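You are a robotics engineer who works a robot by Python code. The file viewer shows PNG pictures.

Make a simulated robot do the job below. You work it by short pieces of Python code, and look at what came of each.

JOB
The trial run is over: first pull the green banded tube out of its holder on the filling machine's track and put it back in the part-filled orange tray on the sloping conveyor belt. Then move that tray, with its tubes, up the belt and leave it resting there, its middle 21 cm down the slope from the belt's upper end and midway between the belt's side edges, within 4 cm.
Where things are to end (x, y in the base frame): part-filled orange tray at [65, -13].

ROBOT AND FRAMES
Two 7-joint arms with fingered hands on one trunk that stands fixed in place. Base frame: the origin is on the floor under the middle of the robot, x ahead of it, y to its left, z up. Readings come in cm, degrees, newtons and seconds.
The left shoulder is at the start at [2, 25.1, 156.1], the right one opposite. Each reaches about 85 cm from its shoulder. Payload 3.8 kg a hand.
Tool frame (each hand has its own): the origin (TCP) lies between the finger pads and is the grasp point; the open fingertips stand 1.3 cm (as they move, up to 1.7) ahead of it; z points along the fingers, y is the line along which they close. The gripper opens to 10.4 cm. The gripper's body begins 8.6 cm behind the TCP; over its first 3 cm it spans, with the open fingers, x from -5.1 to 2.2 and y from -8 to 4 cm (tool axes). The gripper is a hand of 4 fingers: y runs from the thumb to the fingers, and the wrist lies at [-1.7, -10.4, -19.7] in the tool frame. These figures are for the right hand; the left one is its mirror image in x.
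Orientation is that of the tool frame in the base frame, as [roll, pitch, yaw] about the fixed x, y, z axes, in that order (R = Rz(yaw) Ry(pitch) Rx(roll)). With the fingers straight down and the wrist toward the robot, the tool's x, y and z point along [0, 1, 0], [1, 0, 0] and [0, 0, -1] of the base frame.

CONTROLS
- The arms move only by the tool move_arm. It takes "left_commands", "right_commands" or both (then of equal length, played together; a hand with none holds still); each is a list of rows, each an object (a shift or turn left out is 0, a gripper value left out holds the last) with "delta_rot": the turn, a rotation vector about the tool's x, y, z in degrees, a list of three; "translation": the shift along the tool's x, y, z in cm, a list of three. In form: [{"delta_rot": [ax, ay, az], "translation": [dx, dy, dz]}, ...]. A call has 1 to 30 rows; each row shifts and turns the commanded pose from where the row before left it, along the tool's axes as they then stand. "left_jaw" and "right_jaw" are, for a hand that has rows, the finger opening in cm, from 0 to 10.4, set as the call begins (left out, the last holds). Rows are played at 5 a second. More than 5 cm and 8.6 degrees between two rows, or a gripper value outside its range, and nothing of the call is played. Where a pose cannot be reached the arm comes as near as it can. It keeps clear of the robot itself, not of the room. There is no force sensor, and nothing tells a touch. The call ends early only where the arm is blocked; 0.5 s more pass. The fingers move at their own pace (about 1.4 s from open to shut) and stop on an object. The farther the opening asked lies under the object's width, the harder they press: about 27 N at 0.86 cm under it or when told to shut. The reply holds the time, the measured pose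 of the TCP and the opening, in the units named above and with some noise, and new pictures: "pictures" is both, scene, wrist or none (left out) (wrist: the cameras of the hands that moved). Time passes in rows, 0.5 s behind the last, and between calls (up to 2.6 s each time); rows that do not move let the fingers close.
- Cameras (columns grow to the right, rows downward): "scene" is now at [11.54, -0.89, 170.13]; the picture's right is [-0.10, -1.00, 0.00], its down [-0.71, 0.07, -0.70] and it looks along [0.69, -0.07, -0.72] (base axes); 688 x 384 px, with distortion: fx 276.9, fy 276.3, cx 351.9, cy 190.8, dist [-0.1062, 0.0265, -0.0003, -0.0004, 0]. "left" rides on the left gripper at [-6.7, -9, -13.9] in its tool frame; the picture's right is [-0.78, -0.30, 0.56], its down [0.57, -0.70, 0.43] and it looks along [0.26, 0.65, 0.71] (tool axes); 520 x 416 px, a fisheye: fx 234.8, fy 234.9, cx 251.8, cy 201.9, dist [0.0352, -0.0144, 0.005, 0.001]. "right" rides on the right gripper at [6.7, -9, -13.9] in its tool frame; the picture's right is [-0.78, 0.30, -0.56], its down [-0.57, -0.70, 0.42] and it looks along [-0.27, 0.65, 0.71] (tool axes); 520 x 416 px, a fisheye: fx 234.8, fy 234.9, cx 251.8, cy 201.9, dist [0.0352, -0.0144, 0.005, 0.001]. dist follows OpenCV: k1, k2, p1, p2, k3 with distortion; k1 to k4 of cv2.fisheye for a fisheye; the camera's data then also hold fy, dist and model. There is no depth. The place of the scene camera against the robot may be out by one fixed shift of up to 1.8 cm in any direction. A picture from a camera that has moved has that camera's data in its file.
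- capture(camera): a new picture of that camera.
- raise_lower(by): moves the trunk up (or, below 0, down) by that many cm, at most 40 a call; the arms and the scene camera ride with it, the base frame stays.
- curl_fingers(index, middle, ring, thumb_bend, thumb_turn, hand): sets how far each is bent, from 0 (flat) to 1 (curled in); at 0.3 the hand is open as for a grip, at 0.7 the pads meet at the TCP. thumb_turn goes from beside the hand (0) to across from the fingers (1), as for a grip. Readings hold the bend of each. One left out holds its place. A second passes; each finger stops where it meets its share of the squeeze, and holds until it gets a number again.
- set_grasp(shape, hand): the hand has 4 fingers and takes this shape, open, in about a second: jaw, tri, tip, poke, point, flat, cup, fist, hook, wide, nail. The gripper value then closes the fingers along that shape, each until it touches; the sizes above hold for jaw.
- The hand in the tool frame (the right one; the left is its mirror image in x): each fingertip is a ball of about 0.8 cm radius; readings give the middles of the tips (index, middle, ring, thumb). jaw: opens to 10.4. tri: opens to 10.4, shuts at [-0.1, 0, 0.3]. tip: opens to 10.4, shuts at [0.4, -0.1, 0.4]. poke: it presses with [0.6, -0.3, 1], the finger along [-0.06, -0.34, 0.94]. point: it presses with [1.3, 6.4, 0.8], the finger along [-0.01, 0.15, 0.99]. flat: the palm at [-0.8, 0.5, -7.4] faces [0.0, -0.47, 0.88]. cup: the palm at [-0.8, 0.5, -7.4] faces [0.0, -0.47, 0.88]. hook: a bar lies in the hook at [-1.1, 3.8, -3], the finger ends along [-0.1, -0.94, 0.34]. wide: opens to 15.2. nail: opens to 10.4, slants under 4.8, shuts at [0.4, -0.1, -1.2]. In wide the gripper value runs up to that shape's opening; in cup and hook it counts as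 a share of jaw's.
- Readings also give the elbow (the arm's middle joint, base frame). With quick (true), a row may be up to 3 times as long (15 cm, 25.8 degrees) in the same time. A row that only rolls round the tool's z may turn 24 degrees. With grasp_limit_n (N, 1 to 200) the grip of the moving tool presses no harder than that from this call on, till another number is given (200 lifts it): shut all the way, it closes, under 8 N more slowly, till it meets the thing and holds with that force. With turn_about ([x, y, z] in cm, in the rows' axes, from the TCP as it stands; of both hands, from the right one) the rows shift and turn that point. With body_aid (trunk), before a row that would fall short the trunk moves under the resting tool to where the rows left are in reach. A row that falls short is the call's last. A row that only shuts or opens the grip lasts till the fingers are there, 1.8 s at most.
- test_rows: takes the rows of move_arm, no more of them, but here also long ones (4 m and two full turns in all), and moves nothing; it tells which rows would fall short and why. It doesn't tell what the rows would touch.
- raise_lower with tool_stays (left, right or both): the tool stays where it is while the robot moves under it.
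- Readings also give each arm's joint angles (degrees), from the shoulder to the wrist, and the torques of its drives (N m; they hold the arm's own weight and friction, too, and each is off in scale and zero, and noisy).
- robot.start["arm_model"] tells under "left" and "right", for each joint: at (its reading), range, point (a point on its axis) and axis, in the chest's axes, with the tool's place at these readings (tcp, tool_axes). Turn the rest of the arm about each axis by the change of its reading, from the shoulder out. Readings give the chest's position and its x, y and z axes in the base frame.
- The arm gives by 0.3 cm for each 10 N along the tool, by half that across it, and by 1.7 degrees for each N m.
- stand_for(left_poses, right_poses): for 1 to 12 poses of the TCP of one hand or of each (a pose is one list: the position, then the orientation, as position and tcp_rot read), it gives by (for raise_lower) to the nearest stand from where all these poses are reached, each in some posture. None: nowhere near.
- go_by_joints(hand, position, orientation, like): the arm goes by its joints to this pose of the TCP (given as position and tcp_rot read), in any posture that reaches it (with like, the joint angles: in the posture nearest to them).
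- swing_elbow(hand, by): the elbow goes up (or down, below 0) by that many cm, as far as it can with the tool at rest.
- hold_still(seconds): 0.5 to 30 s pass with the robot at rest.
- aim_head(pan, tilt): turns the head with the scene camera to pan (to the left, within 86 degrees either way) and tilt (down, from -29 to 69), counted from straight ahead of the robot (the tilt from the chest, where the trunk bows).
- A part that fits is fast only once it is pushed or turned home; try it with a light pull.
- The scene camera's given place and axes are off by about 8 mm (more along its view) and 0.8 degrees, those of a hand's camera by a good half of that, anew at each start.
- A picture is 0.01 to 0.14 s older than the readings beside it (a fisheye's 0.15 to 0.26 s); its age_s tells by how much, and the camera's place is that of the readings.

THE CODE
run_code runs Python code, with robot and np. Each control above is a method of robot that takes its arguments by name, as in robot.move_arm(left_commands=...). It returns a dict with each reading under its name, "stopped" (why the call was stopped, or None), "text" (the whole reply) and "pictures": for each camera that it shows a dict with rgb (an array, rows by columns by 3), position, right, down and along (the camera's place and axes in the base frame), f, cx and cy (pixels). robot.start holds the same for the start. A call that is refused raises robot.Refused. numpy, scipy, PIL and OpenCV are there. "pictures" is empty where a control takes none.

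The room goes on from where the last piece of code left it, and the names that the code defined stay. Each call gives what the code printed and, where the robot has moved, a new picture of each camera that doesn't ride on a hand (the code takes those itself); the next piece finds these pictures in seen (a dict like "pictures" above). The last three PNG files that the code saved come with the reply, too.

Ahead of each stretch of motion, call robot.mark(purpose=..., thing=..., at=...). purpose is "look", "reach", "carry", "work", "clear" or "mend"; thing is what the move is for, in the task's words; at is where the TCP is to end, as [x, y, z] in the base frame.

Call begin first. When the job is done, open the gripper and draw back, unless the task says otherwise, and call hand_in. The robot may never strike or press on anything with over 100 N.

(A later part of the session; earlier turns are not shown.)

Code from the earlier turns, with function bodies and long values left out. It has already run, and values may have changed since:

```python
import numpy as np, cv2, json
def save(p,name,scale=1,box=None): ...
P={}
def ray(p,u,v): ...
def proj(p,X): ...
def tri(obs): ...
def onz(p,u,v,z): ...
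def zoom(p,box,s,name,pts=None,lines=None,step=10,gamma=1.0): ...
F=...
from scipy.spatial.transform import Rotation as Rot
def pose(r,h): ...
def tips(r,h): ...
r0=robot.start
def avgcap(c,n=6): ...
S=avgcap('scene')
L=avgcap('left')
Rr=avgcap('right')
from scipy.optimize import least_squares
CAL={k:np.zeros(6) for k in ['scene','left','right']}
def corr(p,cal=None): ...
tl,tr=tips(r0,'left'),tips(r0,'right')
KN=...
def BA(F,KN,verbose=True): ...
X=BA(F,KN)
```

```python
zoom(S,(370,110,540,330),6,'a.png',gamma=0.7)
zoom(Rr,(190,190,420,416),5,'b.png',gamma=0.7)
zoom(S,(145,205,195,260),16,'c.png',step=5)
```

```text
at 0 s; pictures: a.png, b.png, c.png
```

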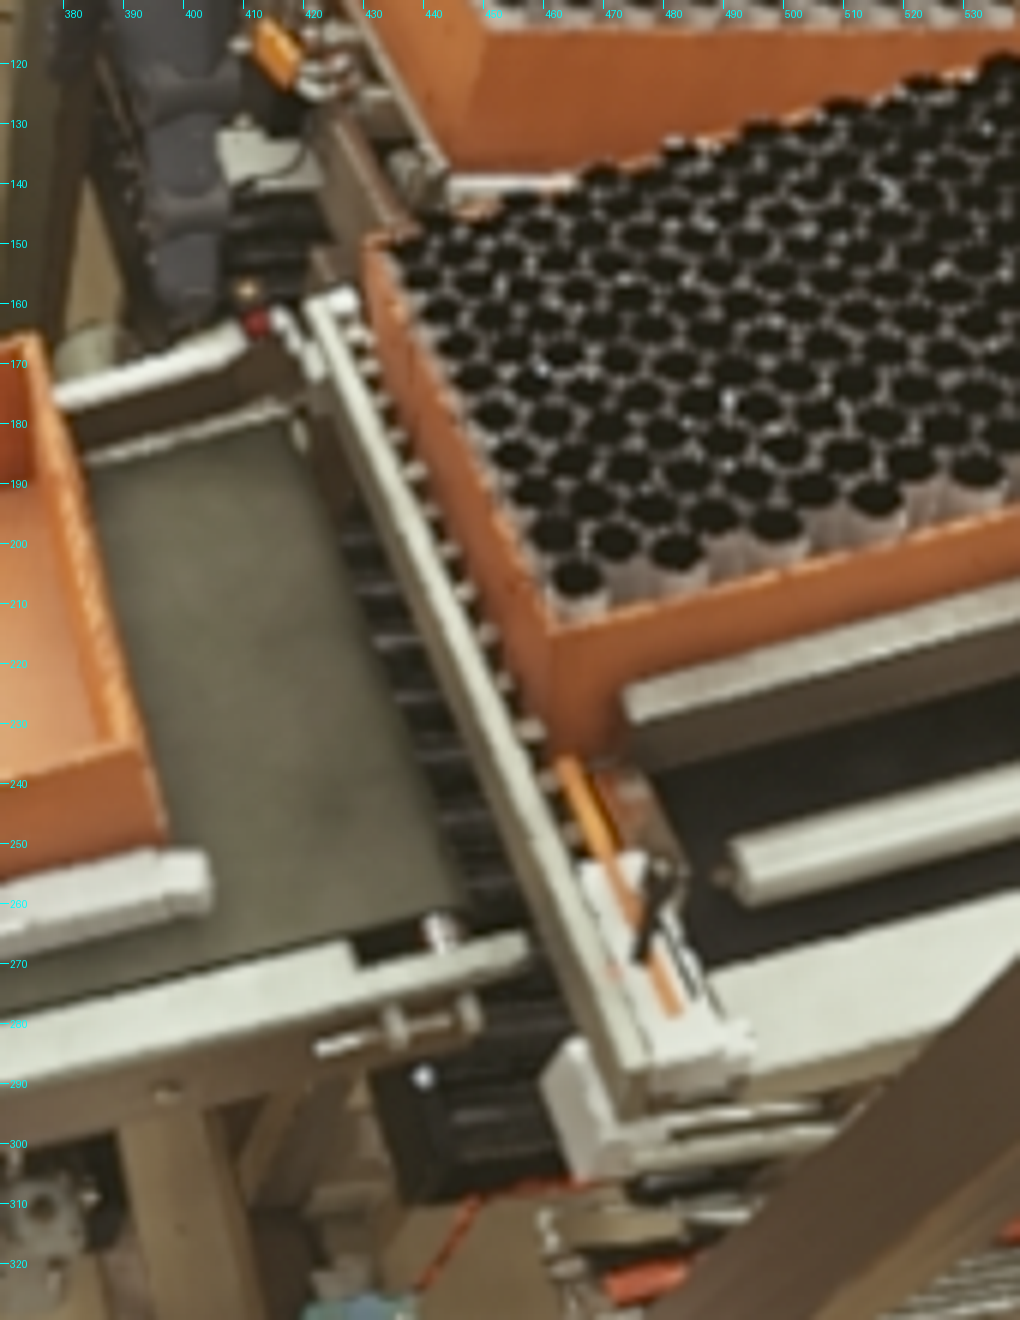

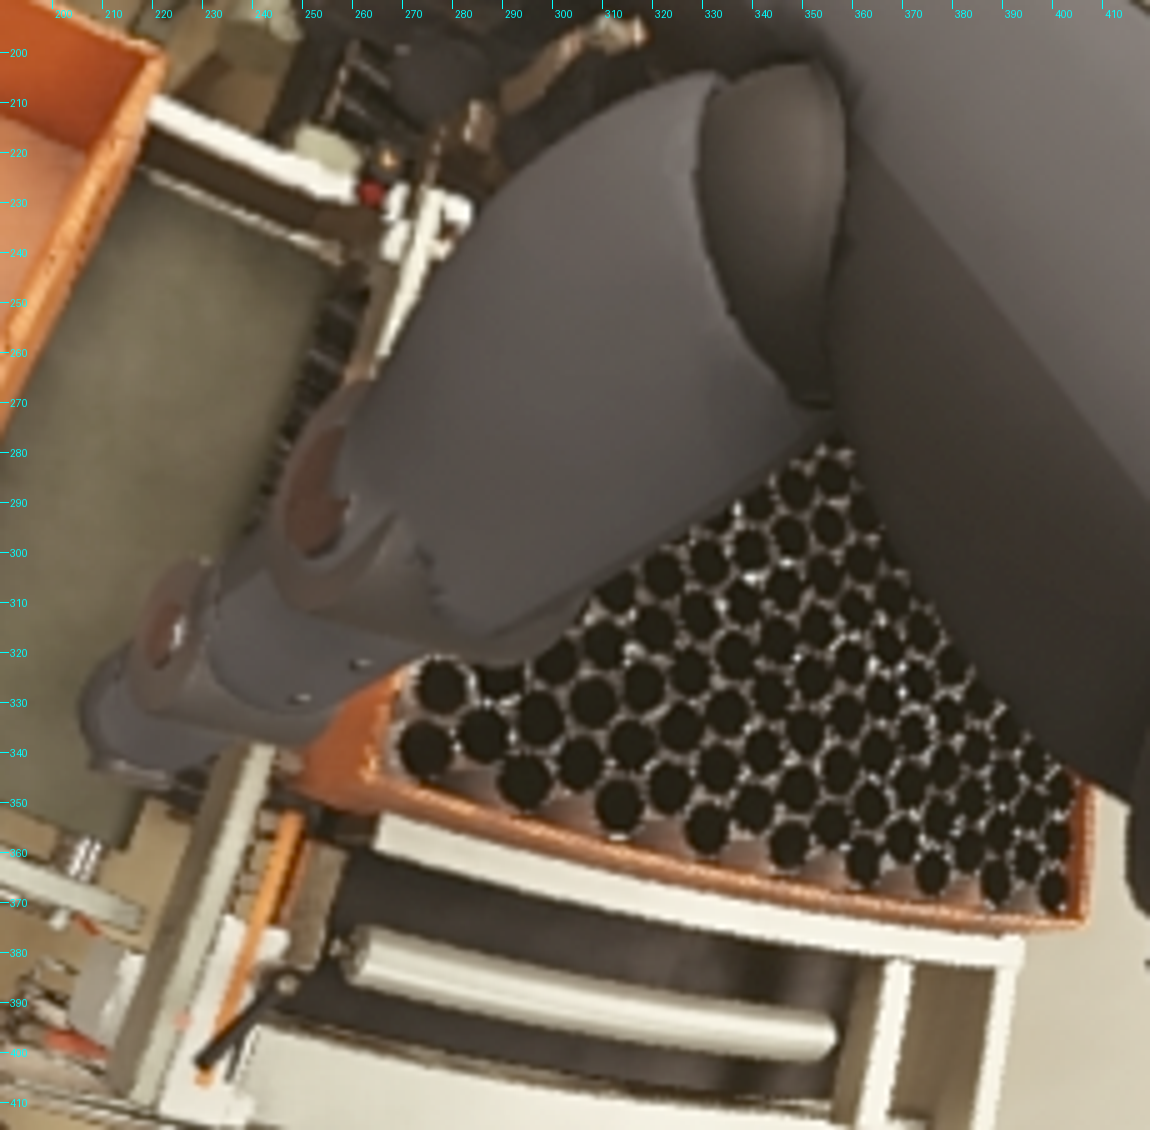

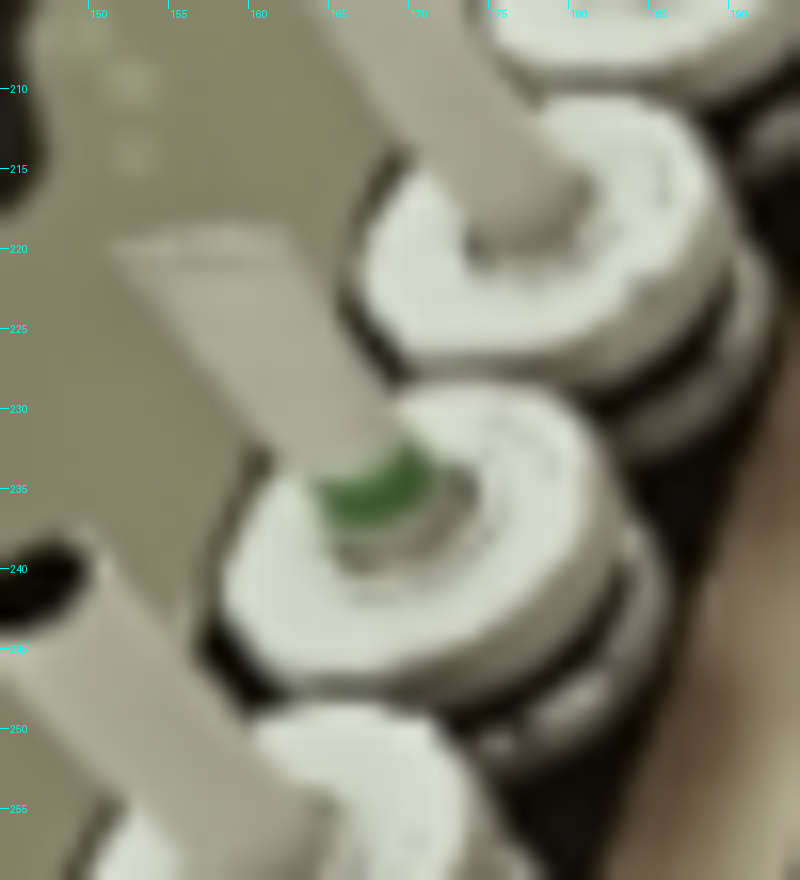

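```python
F.pop('tube r5 far')
F.update({
'full near-low top':[(S,461.5,214.3),(Rr,263,345.3)],
'full tube':[(S,465.7,205.8),(Rr,274.7,339.3)],
'bar far':[(S,422,160.5),(Rr,275,228.5)],
'bar near':[(S,474,286.5),(Rr,218,408)],
'orange lever':[(S,482.3,278),(Rr,230.3,405.5)],
'rod':[(S,492.5,255),(Rr,260.5,380)],
})
X=BA(F,KN)
cS,cL,cR=corr(S),corr(L),corr(Rr)
for uv in [(151.3,219.8),(162,218.8)]: print(onz(cS,*uv,105).round(2))
for uv in [(158.5,241),(183,236),(169.5,237),(164,236),(171.8,233.5)]: print(onz(cS,*uv,96.3).round(2))
```

```text
scene [ 1.3  -0.66  1.09  0.36  0.51 -0.86]
left [-0.04 -0.09 -0.16  0.01  0.02 -0.04]
right [ 0.23 -0.08  0.43 -0.15  0.19  0.26]
tray near-low top [ 51.2  19.9 103.4] [0.5, 0.3, 0.2]
tray far-low top [ 76.8  20.2 103.5] [0.3, 0.3, 0.5]
tray far-up top [ 76.9 -16.3 115. ] [0.3, 0.0, 0.2]
tray near-up top [ 51.4 -16.7 114.7] [0.7, 0.4]
tray far-up floor [ 76.3 -17.3 105.1] [0.3, 0.1, 0.2]
mark [ 76.7  -3.6 102.4] [0.3, 0.1, 0.2]
tube r5 near [ 52.7  11.1 107.1] [0.4, 0.3, 0.3]
tube r1 near [ 52.6  18.9 104.7] [0.2, 0.1, 0.1]
knob [37.3  6.5 99.1] [0.2, 0.1, 0.2]
red [ 77.5 -28.5 114.7] [0.2, 0.1, 0.2]
rail end [ 49.4 -20.1 107.4] [0.5, 0.3]
belt near up [ 46.6 -31.3 107.8] [0.3, 0.2]
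belt far up [ 78.9 -31.9 106.3] [0.2, 0.2]
frame end [ 43.8 -32.4 109.1] [0.1, 0.1]
frame notch [ 45.8 -25.9 106.9] [0.2, 0.2]
green [68.2 51.6 97.2] [0.1, 0.1]
green top [ 68.7  51.7 104.6] [0.4, 0.4]
t+1 [ 76.3  51.4 105.3] [0.2, 0.2]
t+2 [ 84.2  51.4 105.5] [0.3, 0.3]
h+1 [76.4 51.7 96. ] [0.2, 0.2]
h+2 [84.6 51.8 95.9] [0.0, 0.0]
t-3 [ 44.2  51.3 105.3] [0.0, 0.0]
drum [170.8   2.8  57.8] [0.6, 0.2, 0.6]
full near-low top [ 51.2 -32.8 120.7] [0.3, 0.2]
full tube [ 52.7 -34.1 121.8] [0.1, 0.1]
bar far [ 81.8 -33.2 112. ] [0.4, 0.3]
bar near [ 37.  -33.6 111.9] [0.9, 0.7]
orange lever [ 38.3 -35.6 113. ] [0.1, 0.1]
rod [ 45.2 -42.3 110.7] [0.1, 0.1]
[array([0.2, 0.6]), array([0.1, 0.4]), array([0.1, 0.2]), array([ 0.3, -0.6]), array([-0.2, -0.9]), array([ 1.3, -0. ]), array([-1.3, -0.2]), array([-0.4, -0.8])]
[ 68.45  53.36 105.  ]
[ 68.64  50.01 105.  ]
[66.66 54.65 96.3 ]
[68.22 46.9  96.3 ]
[68.08 51.43 96.3 ]
[68.6 53.5 96.3]
[69.48 51.14 96.3 ]
at 0 s; pictures: none, as the robot has not moved
```

```python
R0=np.array([[0,1,0],[1,0,0],[0,0,-1.]]).T
def Rx(a): return Rot.from_euler('x',a,degrees=True).as_matrix()
def Ry(a): return Rot.from_euler('y',a,degrees=True).as_matrix()
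def Rz(a): return Rot.from_euler('z',a,degrees=True).as_matrix()
def eul(R): return Rot.from_matrix(R).as_euler('xyz',degrees=True)
def P6(p,R): return [float(v) for v in list(p)+list(eul(R))]
for pitch in [0,-15,-30,-45,-60]:
    Rg=Ry(pitch)@R0
    a=robot.stand_for(left_poses=[P6([68.4,51.6,102],Rg),P6([68.4,51.6,118],Rg),P6([64,8,106],Rx(-9)@Rg)])
    print(pitch,Rg[:,2].round(2),a.get('text'))
for uv in [(688,125),(688,185),(600,200),(620,240),(420,380),(440,380),(500,300),(520,310)]:
    o,d=ray(cS,*uv); print(uv,np.degrees(np.arctan2(d[1],d[0])).round(1),np.degrees(np.arcsin(d[2])).round(1),onz(cS,*uv,0).round(0))
zoom(Rr,(290,0,520,260),5,'a.png',gamma=0.8)
zoom(S,(380,230,688,384),5,'b.png',gamma=0.7)
```

```text
0 [ 0.  0. -1.] by: None
-15 [ 0.26  0.   -0.97] by: -40.0
-30 [ 0.5   0.   -0.87] by: -40.0
-45 [ 0.71  0.   -0.71] by: -40.0
-60 [ 0.87  0.   -0.5 ] by: -40.0
(688, 125) -62.3 -17.0 [ 271. -493.    0.]
(688, 185) -67.7 -23.4 [ 161. -365.    0.]
(600, 200) -60.9 -31.1 [ 150. -249.    0.]
(620, 240) -67.8 -34.3 [ 107. -233.    0.]
(420, 380) -61.7 -74.4 [ 35. -44.   0.]
(440, 380) -68.1 -71.6 [ 34. -55.   0.]
(500, 300) -60.2 -54.5 [  73. -107.    0.]
(520, 310) -65.7 -53.3 [  65. -118.    0.]
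at 0 s; pictures: scene, a.png, b.png
```

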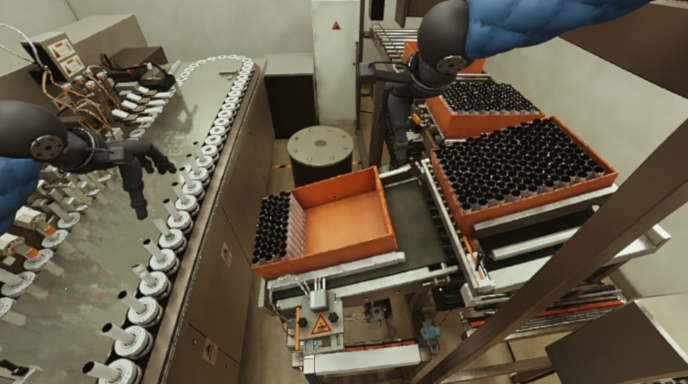

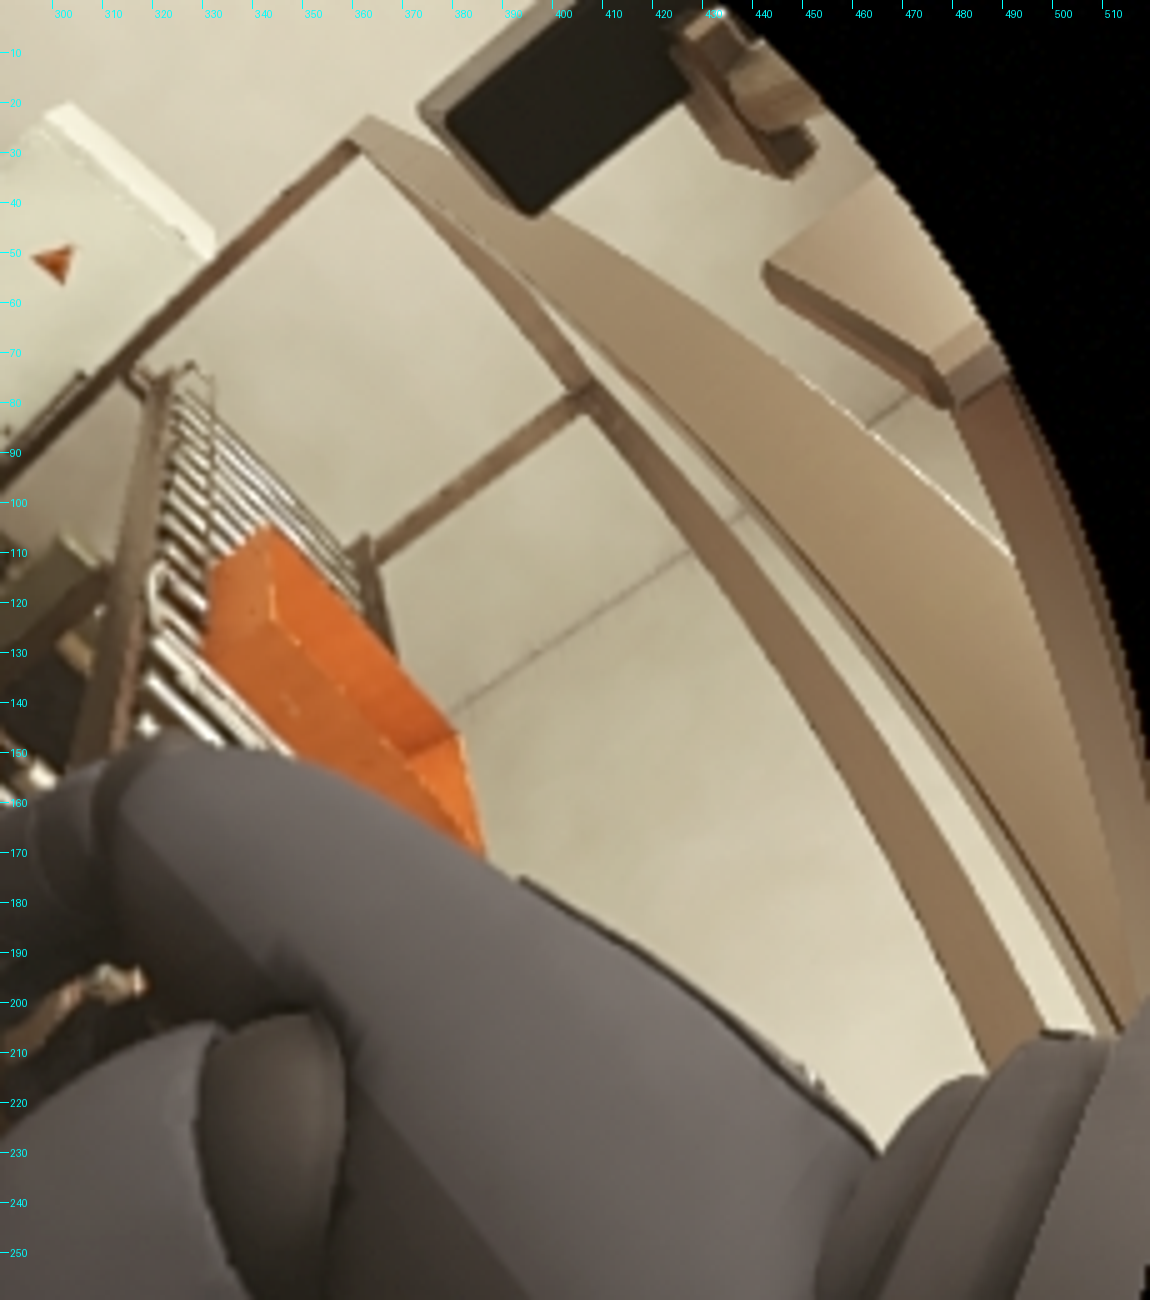

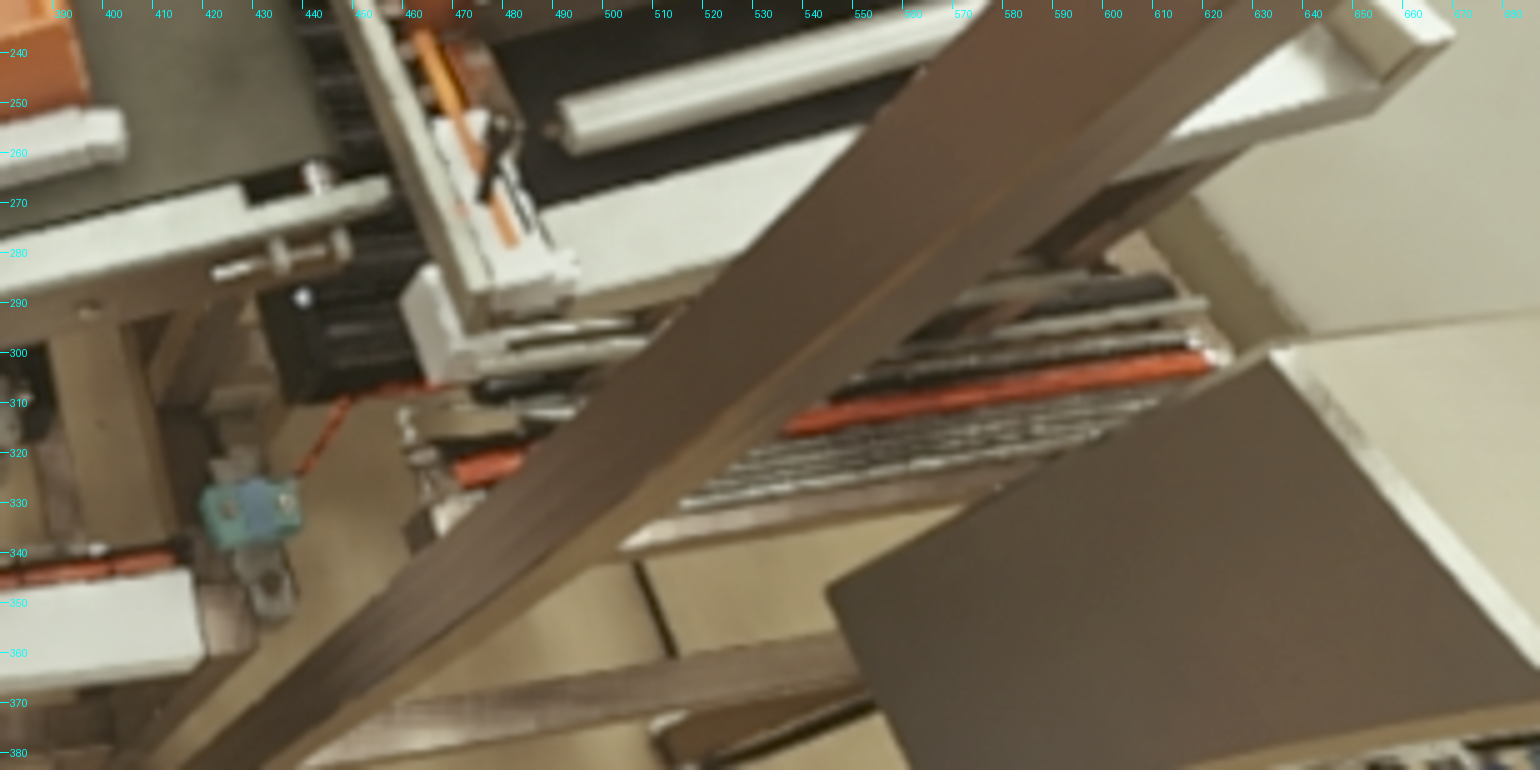

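```python
for pitch in [0,-15,-30,-45,-60,-75]:
    Rg=Ry(pitch)@R0
    out=[]
    for ps in [[P6([68.4,51.6,102],Rg)],[P6([68.4,51.6,118],Rg)],[P6([64,8,106],Rx(-9)@Rg)],[P6([58,8,106],Rx(-9)@Rg)]]:
        out.append(robot.stand_for(left_poses=ps).get('text'))
    print(pitch,out)
robot.mark(purpose='look',thing='guard frame beside the right arm',at=[53.45,-14.1,141.87])
r=robot.aim_head(pan=-45,tilt=20)
print(r['text'])
H1=avgcap('scene'); H1['cam']='scene'; print({k:v for k,v in H1.items() if k!='rgb'})
zoom(H1,(0,0,688,384),2,'a.png',step=50,gamma=0.8)
```

```text
0 ['by: -50.0', 'by: None', 'by: -40.0', 'by: -20.0']
-15 ['by: -50.0', 'by: -30.0', 'by: -20.0', 'by: -10.0']
-30 ['by: -50.0', 'by: -30.0', 'by: -20.0', 'by: -10.0']
-45 ['by: -40.0', 'by: -40.0', 'by: -20.0', 'by: -20.0']
-60 ['by: -50.0', 'by: -40.0', 'by: -30.0', 'by: -20.0']
-75 ['by: -50.0', 'by: -40.0', 'by: -30.0', 'by: -30.0']
t: 1.5
left_position: [51.11, 31.04, 133.95]
left_tcp_rot: [-179.8, 0.1, 90.1]
left_grip_width: 10.37
left_shape: jaw
left_bend: [0.3, 0.3, 0.3, 0.3, 0.98]
left_fingertips: [[-1.2, 5.87, 0.27], [1.14, 6.04, 0.39], [3.49, 6.06, -0.03], [-0.05, -6.02, 0.1]]
left_joint angles: [37.7, 44.9, -23.2, 113.4, 40.8, -92.0, 32.5]
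left_joint torques: [12.45, 6.87, 5.53, 2.31, -0.47, 0.66, 0.14]
left_elbow: [18.74, 46.97, 138.91]
right_position: [53.41, -14.1, 141.85]
right_tcp_rot: [-179.9, 0.1, 90.0]
right_grip_width: 10.36
right_shape: jaw
right_bend: [0.3, 0.3, 0.3, 0.3, 0.98]
right_fingertips: [[1.16, 5.89, 0.2], [-1.06, 5.95, 0.45], [-3.54, 5.93, 0.02], [0.06, -5.98, 0.09]]
right_joint angles: [135.1, 22.2, -139.9, 106.2, 83.5, -43.0, 83.4]
right_joint torques: [10.01, 0.36, 2.78, -2.97, -0.49, 0.04, 0.09]
right_elbow: [25.19, -35.31, 176.08]
trunk travel left (down, up): [-71.1, 4.5]
chest position: [0.56, -0.06, 155.89]
chest axes: [[1.0, 0.0, -0.0034], [0.0, 1.0, -0.0006], [0.0034, 0.0006, 1.0]]
head pan, tilt: [-44.9, 20.0]
{'position': array([ 10.  ,  -8.37, 175.15]), 'right': array([-0.7061, -0.7081,  0.0024]), 'down': array([-0.2447,  0.2409, -0.9392]), 'along': array([ 0.6644, -0.6638, -0.3434]), 'f': 276.9, 'cx': 351.9, 'cy': 190.8, 'fy': 276.3, 'dist': array([-0.1062,  0.0265, -0.0003, -0.0004,  0.    ]), 'model': 'radial', 'age_s': 0.108, 'cam': 'scene'}
at 1 s; pictures: scene, a.png
```

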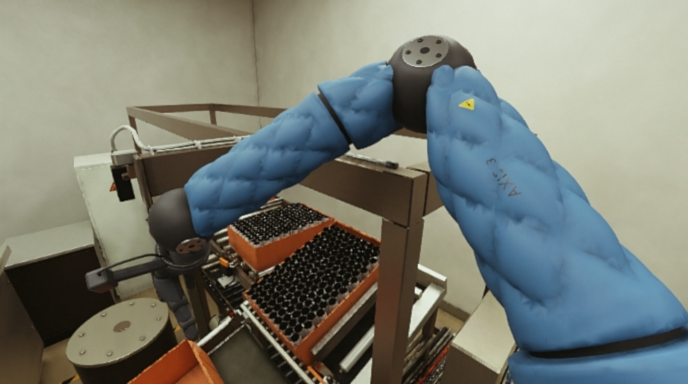

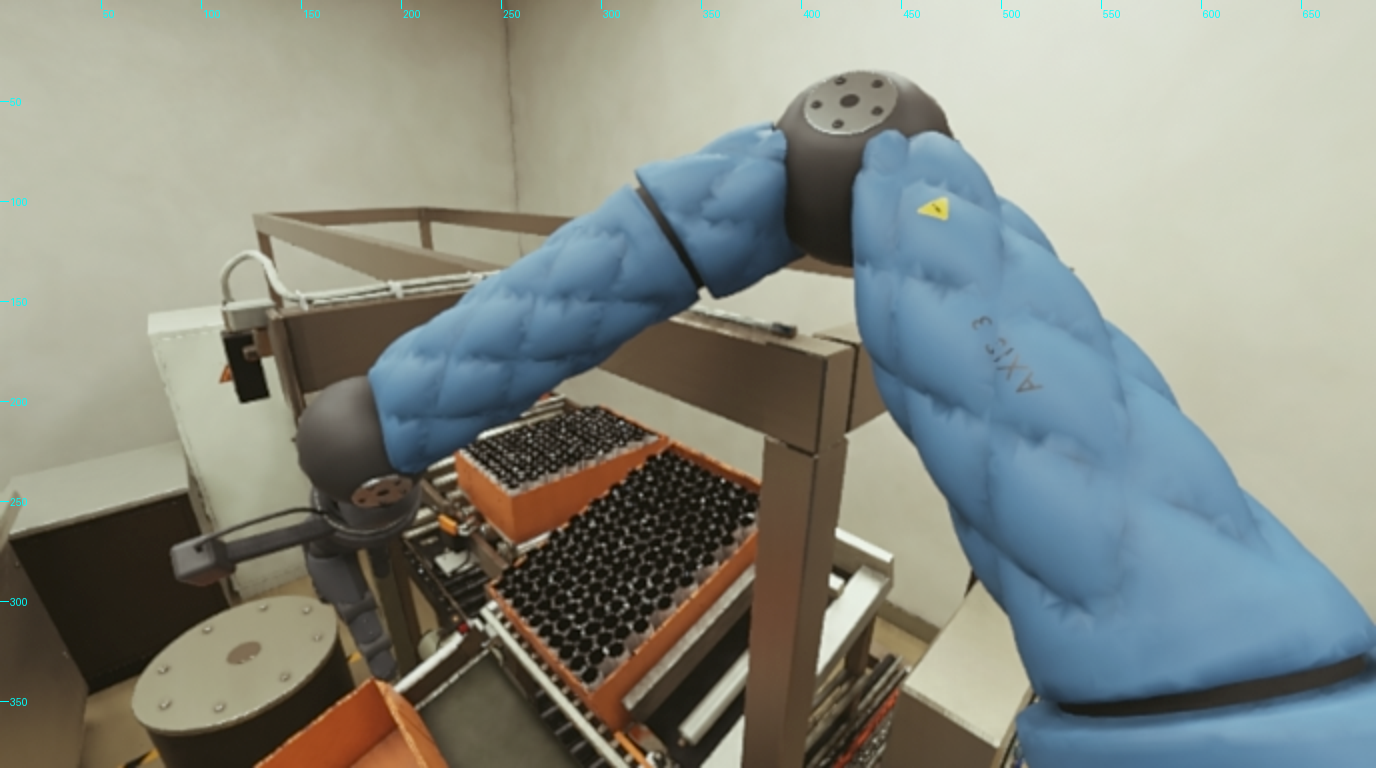

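```python
cH=corr(H1)
print('check',proj(cH,[X['full near-low top'],X['tray far-up top'],X['red'],X['drum']]).round(1))
zoom(H1,(280,130,480,384),4,'a.png',gamma=0.7)
zoom(S,(480,0,688,260),4,'b.png',gamma=0.7)
zoom(H1,(60,90,330,384),4,'c.png',gamma=0.7,pts=[X['full near-low top'],X['tray far-up top'],X['red'],X['drum'],X['full tube'],X['bar far']])
```

```text
check [[289.6 347.8]
 [184.7 336.3]
 [227.9 314.1]
 [120.2 325.7]]
at 1 s; pictures: a.png, b.png, c.png
```

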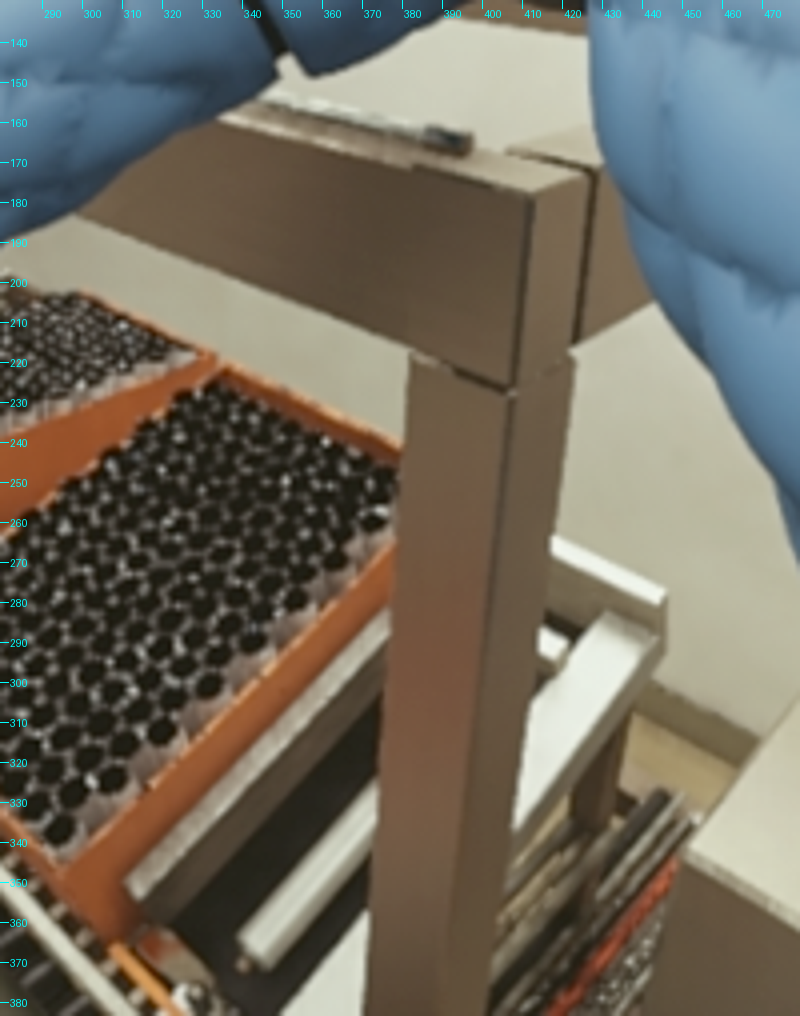

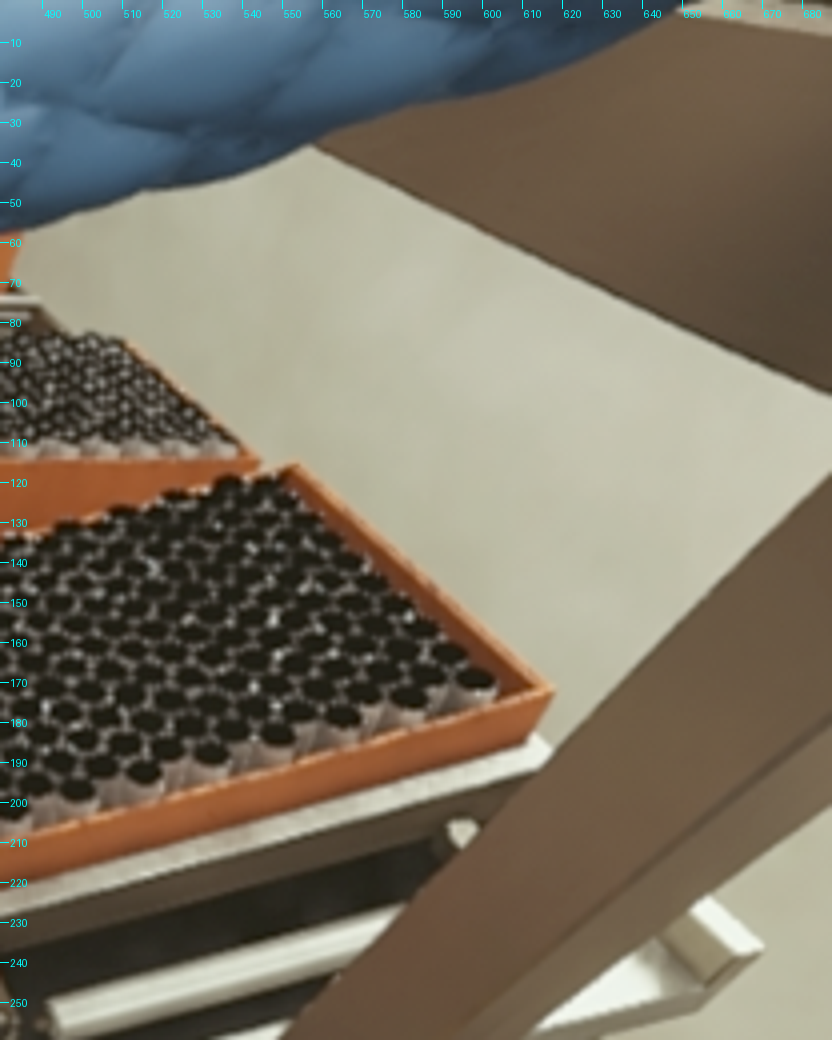

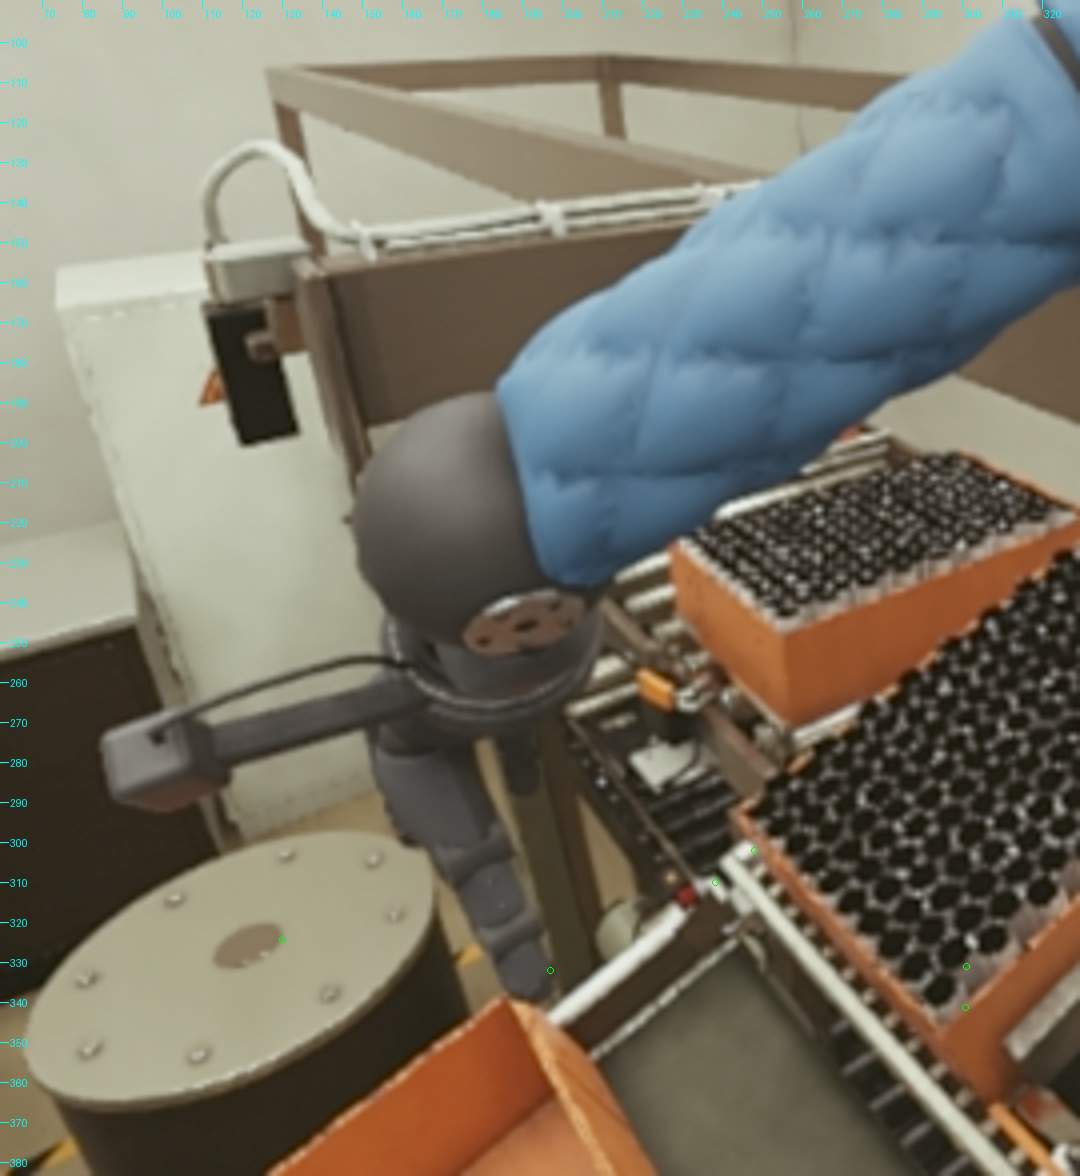

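```python
CAL['shift']=np.zeros(3)
def corr(p,cal=None):
    cal=cal or CAL; c=cal[p['cam']]
    M=np.stack([p['right'],p['down'],p['along']],1)
    U,_,Vt=np.linalg.svd(M); M=U@Vt
    q=dict(p); q['position']=p['position']+M@c[:3]+(cal['shift'] if p['cam']=='scene' else 0)
    M2=M@Rot.from_rotvec(np.radians(c[3:])).as_matrix()
    q['right'],q['down'],q['along']=M2.T
    return q
def BA(F,KN,verbose=True):
    names=list(F); X0=np.array([tri([(corr(p),u,v) for p,u,v in F[k]])[0] for k in names])
    cams=['scene','left','right']
    sig=np.array([.45,.45,.7,.55,.55,.55]+[.3,.3,.4,.35,.35,.35]*2+[1.,1.,1.])
    def mk(x):
        cal={c:x[6*i:6*i+6] for i,c in enumerate(cams)}; cal['shift']=x[18:21]; return cal
    def res(x):
        cal=mk(x); Xs=x[21:].reshape(-1,3); out=[x[:21]/sig]; cache={}
        def cp(p):
            if id(p) not in cache: cache[id(p)]=corr(p,cal)
            return cache[id(p)]
        for k,Xk in zip(names,Xs):
            for p,u,v in F[k]: out.append((proj(cp(p),Xk)[0]-[u,v])/0.6)
        for p,Xk,u,v,s in KN: out.append((proj(cp(p),Xk)[0]-[u,v])/s)
        return np.concatenate(out)
    s=least_squares(res,np.r_[np.concatenate([CAL[c] for c in cams]),CAL['shift'],X0.ravel()],loss='soft_l1',max_nfev=40)
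    CAL.update(mk(s.x)); print({k:v.round(2) for k,v in CAL.items()})
    Xs=dict(zip(names,s.x[21:].reshape(-1,3)))
    if verbose:
        for k in names: print(k,Xs[k].round(1),[round(float(np.linalg.norm(proj(corr(p),Xs[k])[0]-[u,v])),1) for p,u,v in F[k]])
        print([(proj(corr(p),Xk)[0]-[u,v]).round(1) for p,Xk,u,v,s in KN])
    return Xs
F['full near-low top'].append((H1,294.5,346.7)); F['full tube'].append((H1,294,337.3)); F['tray far-up top'].append((H1,185.5,338.5))
F['red'].append((H1,230.8,313)); F['drum'].append((H1,121.5,326)); F['bar far'].append((H1,240.3,303.7))
F['frame far top']=[(H1,125.7,106.5),(Rr,363,22.7)]
F['sensor bl']=[(H1,119.7,200.7),(Rr,378,24)]
F['full far-up']=[(H1,335,221),(S,553,115.3)]
X=BA(F,KN)
cS,cL,cR,cH=corr(S),corr(L),corr(Rr),corr(H1)
def xyline(obs):
    A=np.zeros((2,2));b=np.zeros(2)
    for p,u,v in obs:
        o,d=ray(p,u,v); d=d[:2]/np.linalg.norm(d[:2]); M=np.eye(2)-np.outer(d,d);A+=M;b+=M@o[:2]; print(np.degrees(np.arctan2(d[1],d[0])).round(1),end=' ')
    return np.linalg.solve(A,b)
print('left edge',xyline([(cH,382,218),(cH,371,383),(cS,687,118),(cS,552,258)]))
print('near edge',xyline([(cH,407,228),(cH,390,383),(cS,687,178),(cS,597,256)]))
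print('right edge',xyline([(cH,423,220),(cH,401,383),(cS,687,200),(cS,612,257)]))
def ony(p,u,v,y):
    o,d=ray(p,u,v); return o+d*(y-o[1])/d[1]
for y in [-40,-44,-48]:
    print(y,[ony(*a,y).round(1) for a in [(cH,412,177),(cH,407,228),(cH,300,184),(cS,558,37),(cS,687,98),(cR,513,205),(cR,492,111),(cR,400,60)]])
```

```text
{'scene': array([ 0.15, -0.03,  0.09,  0.31,  0.68, -0.87]), 'left': array([-0.06, -0.11, -0.13, -0.04,  0.11, -0.05]), 'right': array([ 0.21, -0.2 ,  0.33, -0.31,  0.31,  0.17]), 'shift': array([ 0.96, -1.11, -0.15])}
tray near-low top [ 51.2  19.9 103.3] [0.5, 0.3, 0.1]
tray far-low top [ 76.9  20.1 103.4] [0.4, 0.3, 0.4]
tray far-up top [ 76.8 -16.2 115.1] [1.0, 0.0, 0.6, 2.1]
tray near-up top [ 51.4 -16.8 114.6] [0.8, 0.4]
tray far-up floor [ 76.4 -17.4 105. ] [0.2, 0.1, 0.2]
mark [ 76.7  -3.7 102.2] [0.2, 0.1, 0.2]
tube r5 near [ 52.7  11.1 107.1] [0.3, 0.3, 0.3]
tube r1 near [ 52.6  18.9 104.7] [0.2, 0.1, 0.1]
knob [37.3  6.5 99. ] [0.2, 0.1, 0.2]
red [ 77.8 -28.8 114.5] [0.2, 0.1, 0.2, 0.5]
rail end [ 49.4 -20.2 107.3] [0.5, 0.3]
belt near up [ 46.5 -31.5 107.8] [0.3, 0.2]
belt far up [ 79.1 -32.1 106.1] [0.2, 0.2]
frame end [ 43.7 -32.6 109.1] [0.1, 0.1]
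frame notch [ 45.7 -26.  106.8] [0.2, 0.2]
green [68.3 51.6 97. ] [0.1, 0.1]
green top [ 68.7  51.7 104.5] [0.4, 0.4]
t+1 [ 76.3  51.4 105.2] [0.2, 0.2]
t+2 [ 84.3  51.3 105.4] [0.2, 0.2]
h+1 [76.4 51.6 95.9] [0.2, 0.2]
h+2 [84.6 51.7 95.8] [0.0, 0.0]
t-3 [ 44.1  51.2 105.3] [0.1, 0.1]
drum [172.2   2.4  56.4] [0.5, 0.1, 0.6, 0.3]
full near-low top [ 51.2 -33.2 120.5] [0.7, 0.2, 0.7]
full tube [ 52.7 -34.3 121.7] [0.1, 0.3, 0.3]
bar far [ 81.8 -33.4 112.2] [0.5, 0.7, 1.4]
bar near [ 36.9 -33.8 111.9] [1.0, 0.7]
orange lever [ 38.2 -35.7 113. ] [0.1, 0.1]
rod [ 45.1 -42.5 110.7] [0.1, 0.1]
frame far top [262.6 -33.3 166.3] [0.1, 0.1]
sensor bl [ 67.1 -11.1 157.8] [0.1, 0.1]
full far-up [ 74.8 -67.1 133.1] [0.0, 0.0]
[array([0.1, 0.5]), array([0.1, 0.4]), array([0. , 0.1]), array([ 0.5, -0.7]), array([-0.4, -0.8]), array([1.1, 0.1]), array([-1.4, -0.2]), array([-0.5, -0.8])]
-52.7 -53.0 -61.8 -62.1 left edge [ 29.94815943 -34.73448603]
-58.5 -58.8 -67.1 -67.6 near edge [ 26.02656227 -34.40288946]
-61.8 -62.0 -69.2 -69.3 right edge [ 26.33050593 -38.49827419]
-40 [array([ 29.6, -40. , 164.6]), array([ 29.6, -40. , 157.1]), array([ 55.2, -40. , 157.3]), array([ 55.7, -40. , 158.8]), array([ 34.3, -40. , 159. ]), array([ 66.8, -40. , 161.9]), array([ 87.2, -40. , 169. ]), array([146., -40., 162.])]
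-44 [array([ 32. , -44. , 163.3]), array([ 32. , -44. , 154.8]), array([ 61., -44., 155.]), array([ 60.3, -44. , 157.6]), array([ 36.6, -44. , 157.8]), array([ 69.6, -44. , 162.6]), array([ 92.4, -44. , 170.6]), array([158.5, -44. , 162.7])]
-48 [array([ 34.5, -48. , 161.9]), array([ 34.5, -48. , 152.4]), array([ 66.8, -48. , 152.6]), array([ 64.9, -48. , 156.5]), array([ 38.9, -48. , 156.6]), array([ 72.3, -48. , 163.4]), array([ 97.6, -48. , 172.2]), array([170.9, -48. , 163.5])]
at 1 s; pictures: none, as the robot has not moved
```

```python
AM=robot.start['arm_model']
def chest(r): return np.array(r['chest position'],float),np.array(r['chest axes'],float).T
def fk(h,q,ch):
    m=AM[h]; Rm=np.eye(3); t=np.zeros(3); pts=[]
    for i in range(7):
        p=np.array(m['point'][i]); a=np.array(m['axis'][i]); a=a/np.linalg.norm(a)
        pts.append(Rm@p+t)
        Ri=Rot.from_rotvec(a*np.radians(q[i]-m['at'][i])).as_matrix()
        t=t+Rm@(p-Ri@p); Rm=Rm@Ri
    tcp=Rm@np.array(m['tcp'])+t; T=Rm@np.array(m['tool_axes']).T
    c,C=ch
    return c+C@tcp,C@T,np.array([c+C@p for p in pts])
ch0=chest(r)
for h in ['left','right']:
    p,T,pts=fk(h,r[h+'_joint angles'],ch0); print(p.round(1),eul(T).round(1),pts.round(1))
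def rows_to(p0,Ra,p1,Rb,n=1):
    out=[];p=np.array(p0,float);R=Ra
    rv=Rot.from_matrix(Ra.T@Rb).as_rotvec()
    for i in range(1,n+1):
        pn=np.array(p0)+(np.array(p1)-np.array(p0))*i/n; Rn=Ra@Rot.from_rotvec(rv*i/n).as_matrix()
        out.append({'translation':[float(v) for v in R.T@(pn-p)],'delta_rot':[float(v) for v in Rot.from_matrix(R.T@Rn).as_rotvec(degrees=True)]}); p,R=pn,Rn
    return out
pl,Rl=pose(r,'left')
for tgt,Rg in [([58,8,106],Rx(-9)@R0),([68.4,51.6,102],Rz(20)@Ry(-20)@R0),([68.4,51.6,102],Ry(-40)@R0),([68.4,51.6,102],R0)]:
    print(robot.test_rows(left_commands=rows_to(pl,Rl,tgt,Rg,6))['text'],'\n')
```

```text
[ 50.8  30.8 134.1] [179.9   0.   90. ] [[  2.1  18.  156. ]
 [  2.1  24.9 156. ]
 [  6.3  31.7 150.5]
 [ 18.7  46.9 138.9]
 [ 27.2  43.3 142.9]
 [ 40.4  32.5 153.7]
 [ 43.7  32.5 149.3]]
[ 53.2 -14.3 142. ] [180.  -0.  90.] [[  2.1 -18.3 156. ]
 [  2.1 -25.2 156. ]
 [  8.4 -28.9 162.3]
 [ 25.3 -35.6 176. ]
 [ 32.5 -29.7 172.5]
 [ 42.7 -16.  161.6]
 [ 46.  -16.  157.2]]
every row is in reach
left fingertips at the last pose, as now bent (base frame): [[63.8, 6.7, 106.0], [63.9, 9.0, 105.6], [63.9, 11.4, 105.6], [51.9, 7.9, 106.0]] 

left hand would fall short: row 6 (row 6: the arm is stretched; short by 5.9 cm and 4.0 degrees; the last pose is in reach with the trunk moved by -20.0 cm; with body_aid the robot looks for a place from which the rows are in reach)
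left fingertips at the last pose, as now bent (base frame): [[74.1, 52.3, 104.0], [73.4, 54.5, 103.9], [72.5, 56.7, 104.3], [63.1, 49.6, 100.1]] 

left hand would fall short: row 5, 6 (row 5: the arm is stretched; short by 0.8 cm and 1.0 degrees; the last pose is in reach with the trunk moved by -25.0 cm; with body_aid the robot looks for a place from which the rows are in reach)
left fingertips at the last pose, as now bent (base frame): [[73.1, 50.3, 105.8], [73.2, 52.6, 105.8], [73.0, 55.0, 106.1], [63.8, 51.5, 98.3]] 

left hand would fall short: row 5, 6 (row 5: the arm is stretched; short by 3.3 cm and 0.0 degrees; the last pose is in reach with the trunk moved by -25.0 cm; with body_aid the robot looks for a place from which the rows are in reach)
left fingertips at the last pose, as now bent (base frame): [[74.3, 50.3, 101.9], [74.4, 52.6, 101.9], [74.4, 55.0, 102.3], [62.4, 51.5, 102.1]]
at 1 s; pictures: scene
```

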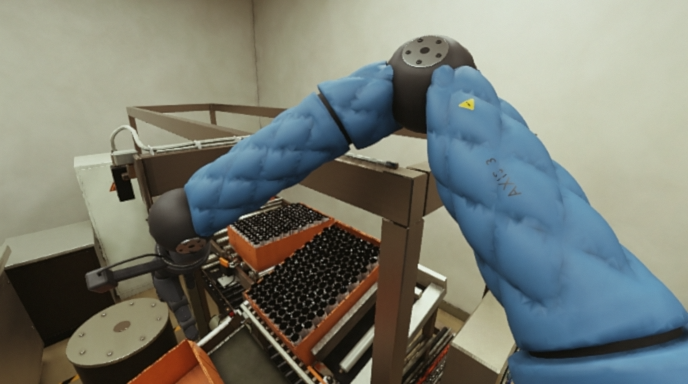

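```python
zoom(S,(350,0,450,50),10,'a.png',gamma=0.7)
zoom(H1,(420,260,540,384),6,'b.png',gamma=0.7)
for nm,o in {'sensor bl':[(cS,371,20),(cH,119.7,200.7),(cR,378,24)],'sensor br':[(cS,383.5,20),(cH,134,197.5),(cR,396,42.5)],
 'plate':[(cS,402,27),(cR,443,56)],'box corner':[(cS,633,300),(cH,451,342)],'box corner2':[(cS,633,300),(cH,486,293)]}.items():
    a,e=tri(o); print(nm,a.round(1),e)
t=robot.test_rows(right_commands=rows_to(*pose(r,'right'),[48,0,150],R0,3)); print(t.keys(),t['text'])
```

```text
sensor bl [ 66.9 -11.  157.8] [0.1, 0.08, 0.02]
sensor br [ 66.7 -13.2 157.9] [0.14, 0.1, 0.05]
plate [ 58.8 -14.  158.8] [0.66, 0.66]
box corner [ 25.9 -58.8 122. ] [0.03, 0.03]
box corner2 [-10.6  93.4 250.7] [0.66, 0.66]
dict_keys(['stopped', 'text', 'every row is in reach', 'right fingertips at the last pose, as now bent (base frame)', 'pictures']) every row is in reach
right fingertips at the last pose, as now bent (base frame): [[53.8, 1.1, 149.9], [53.9, -1.2, 149.8], [53.8, -3.6, 150.2], [41.9, -0.1, 150.1]]
at 1 s; pictures: scene, a.png, b.png
```

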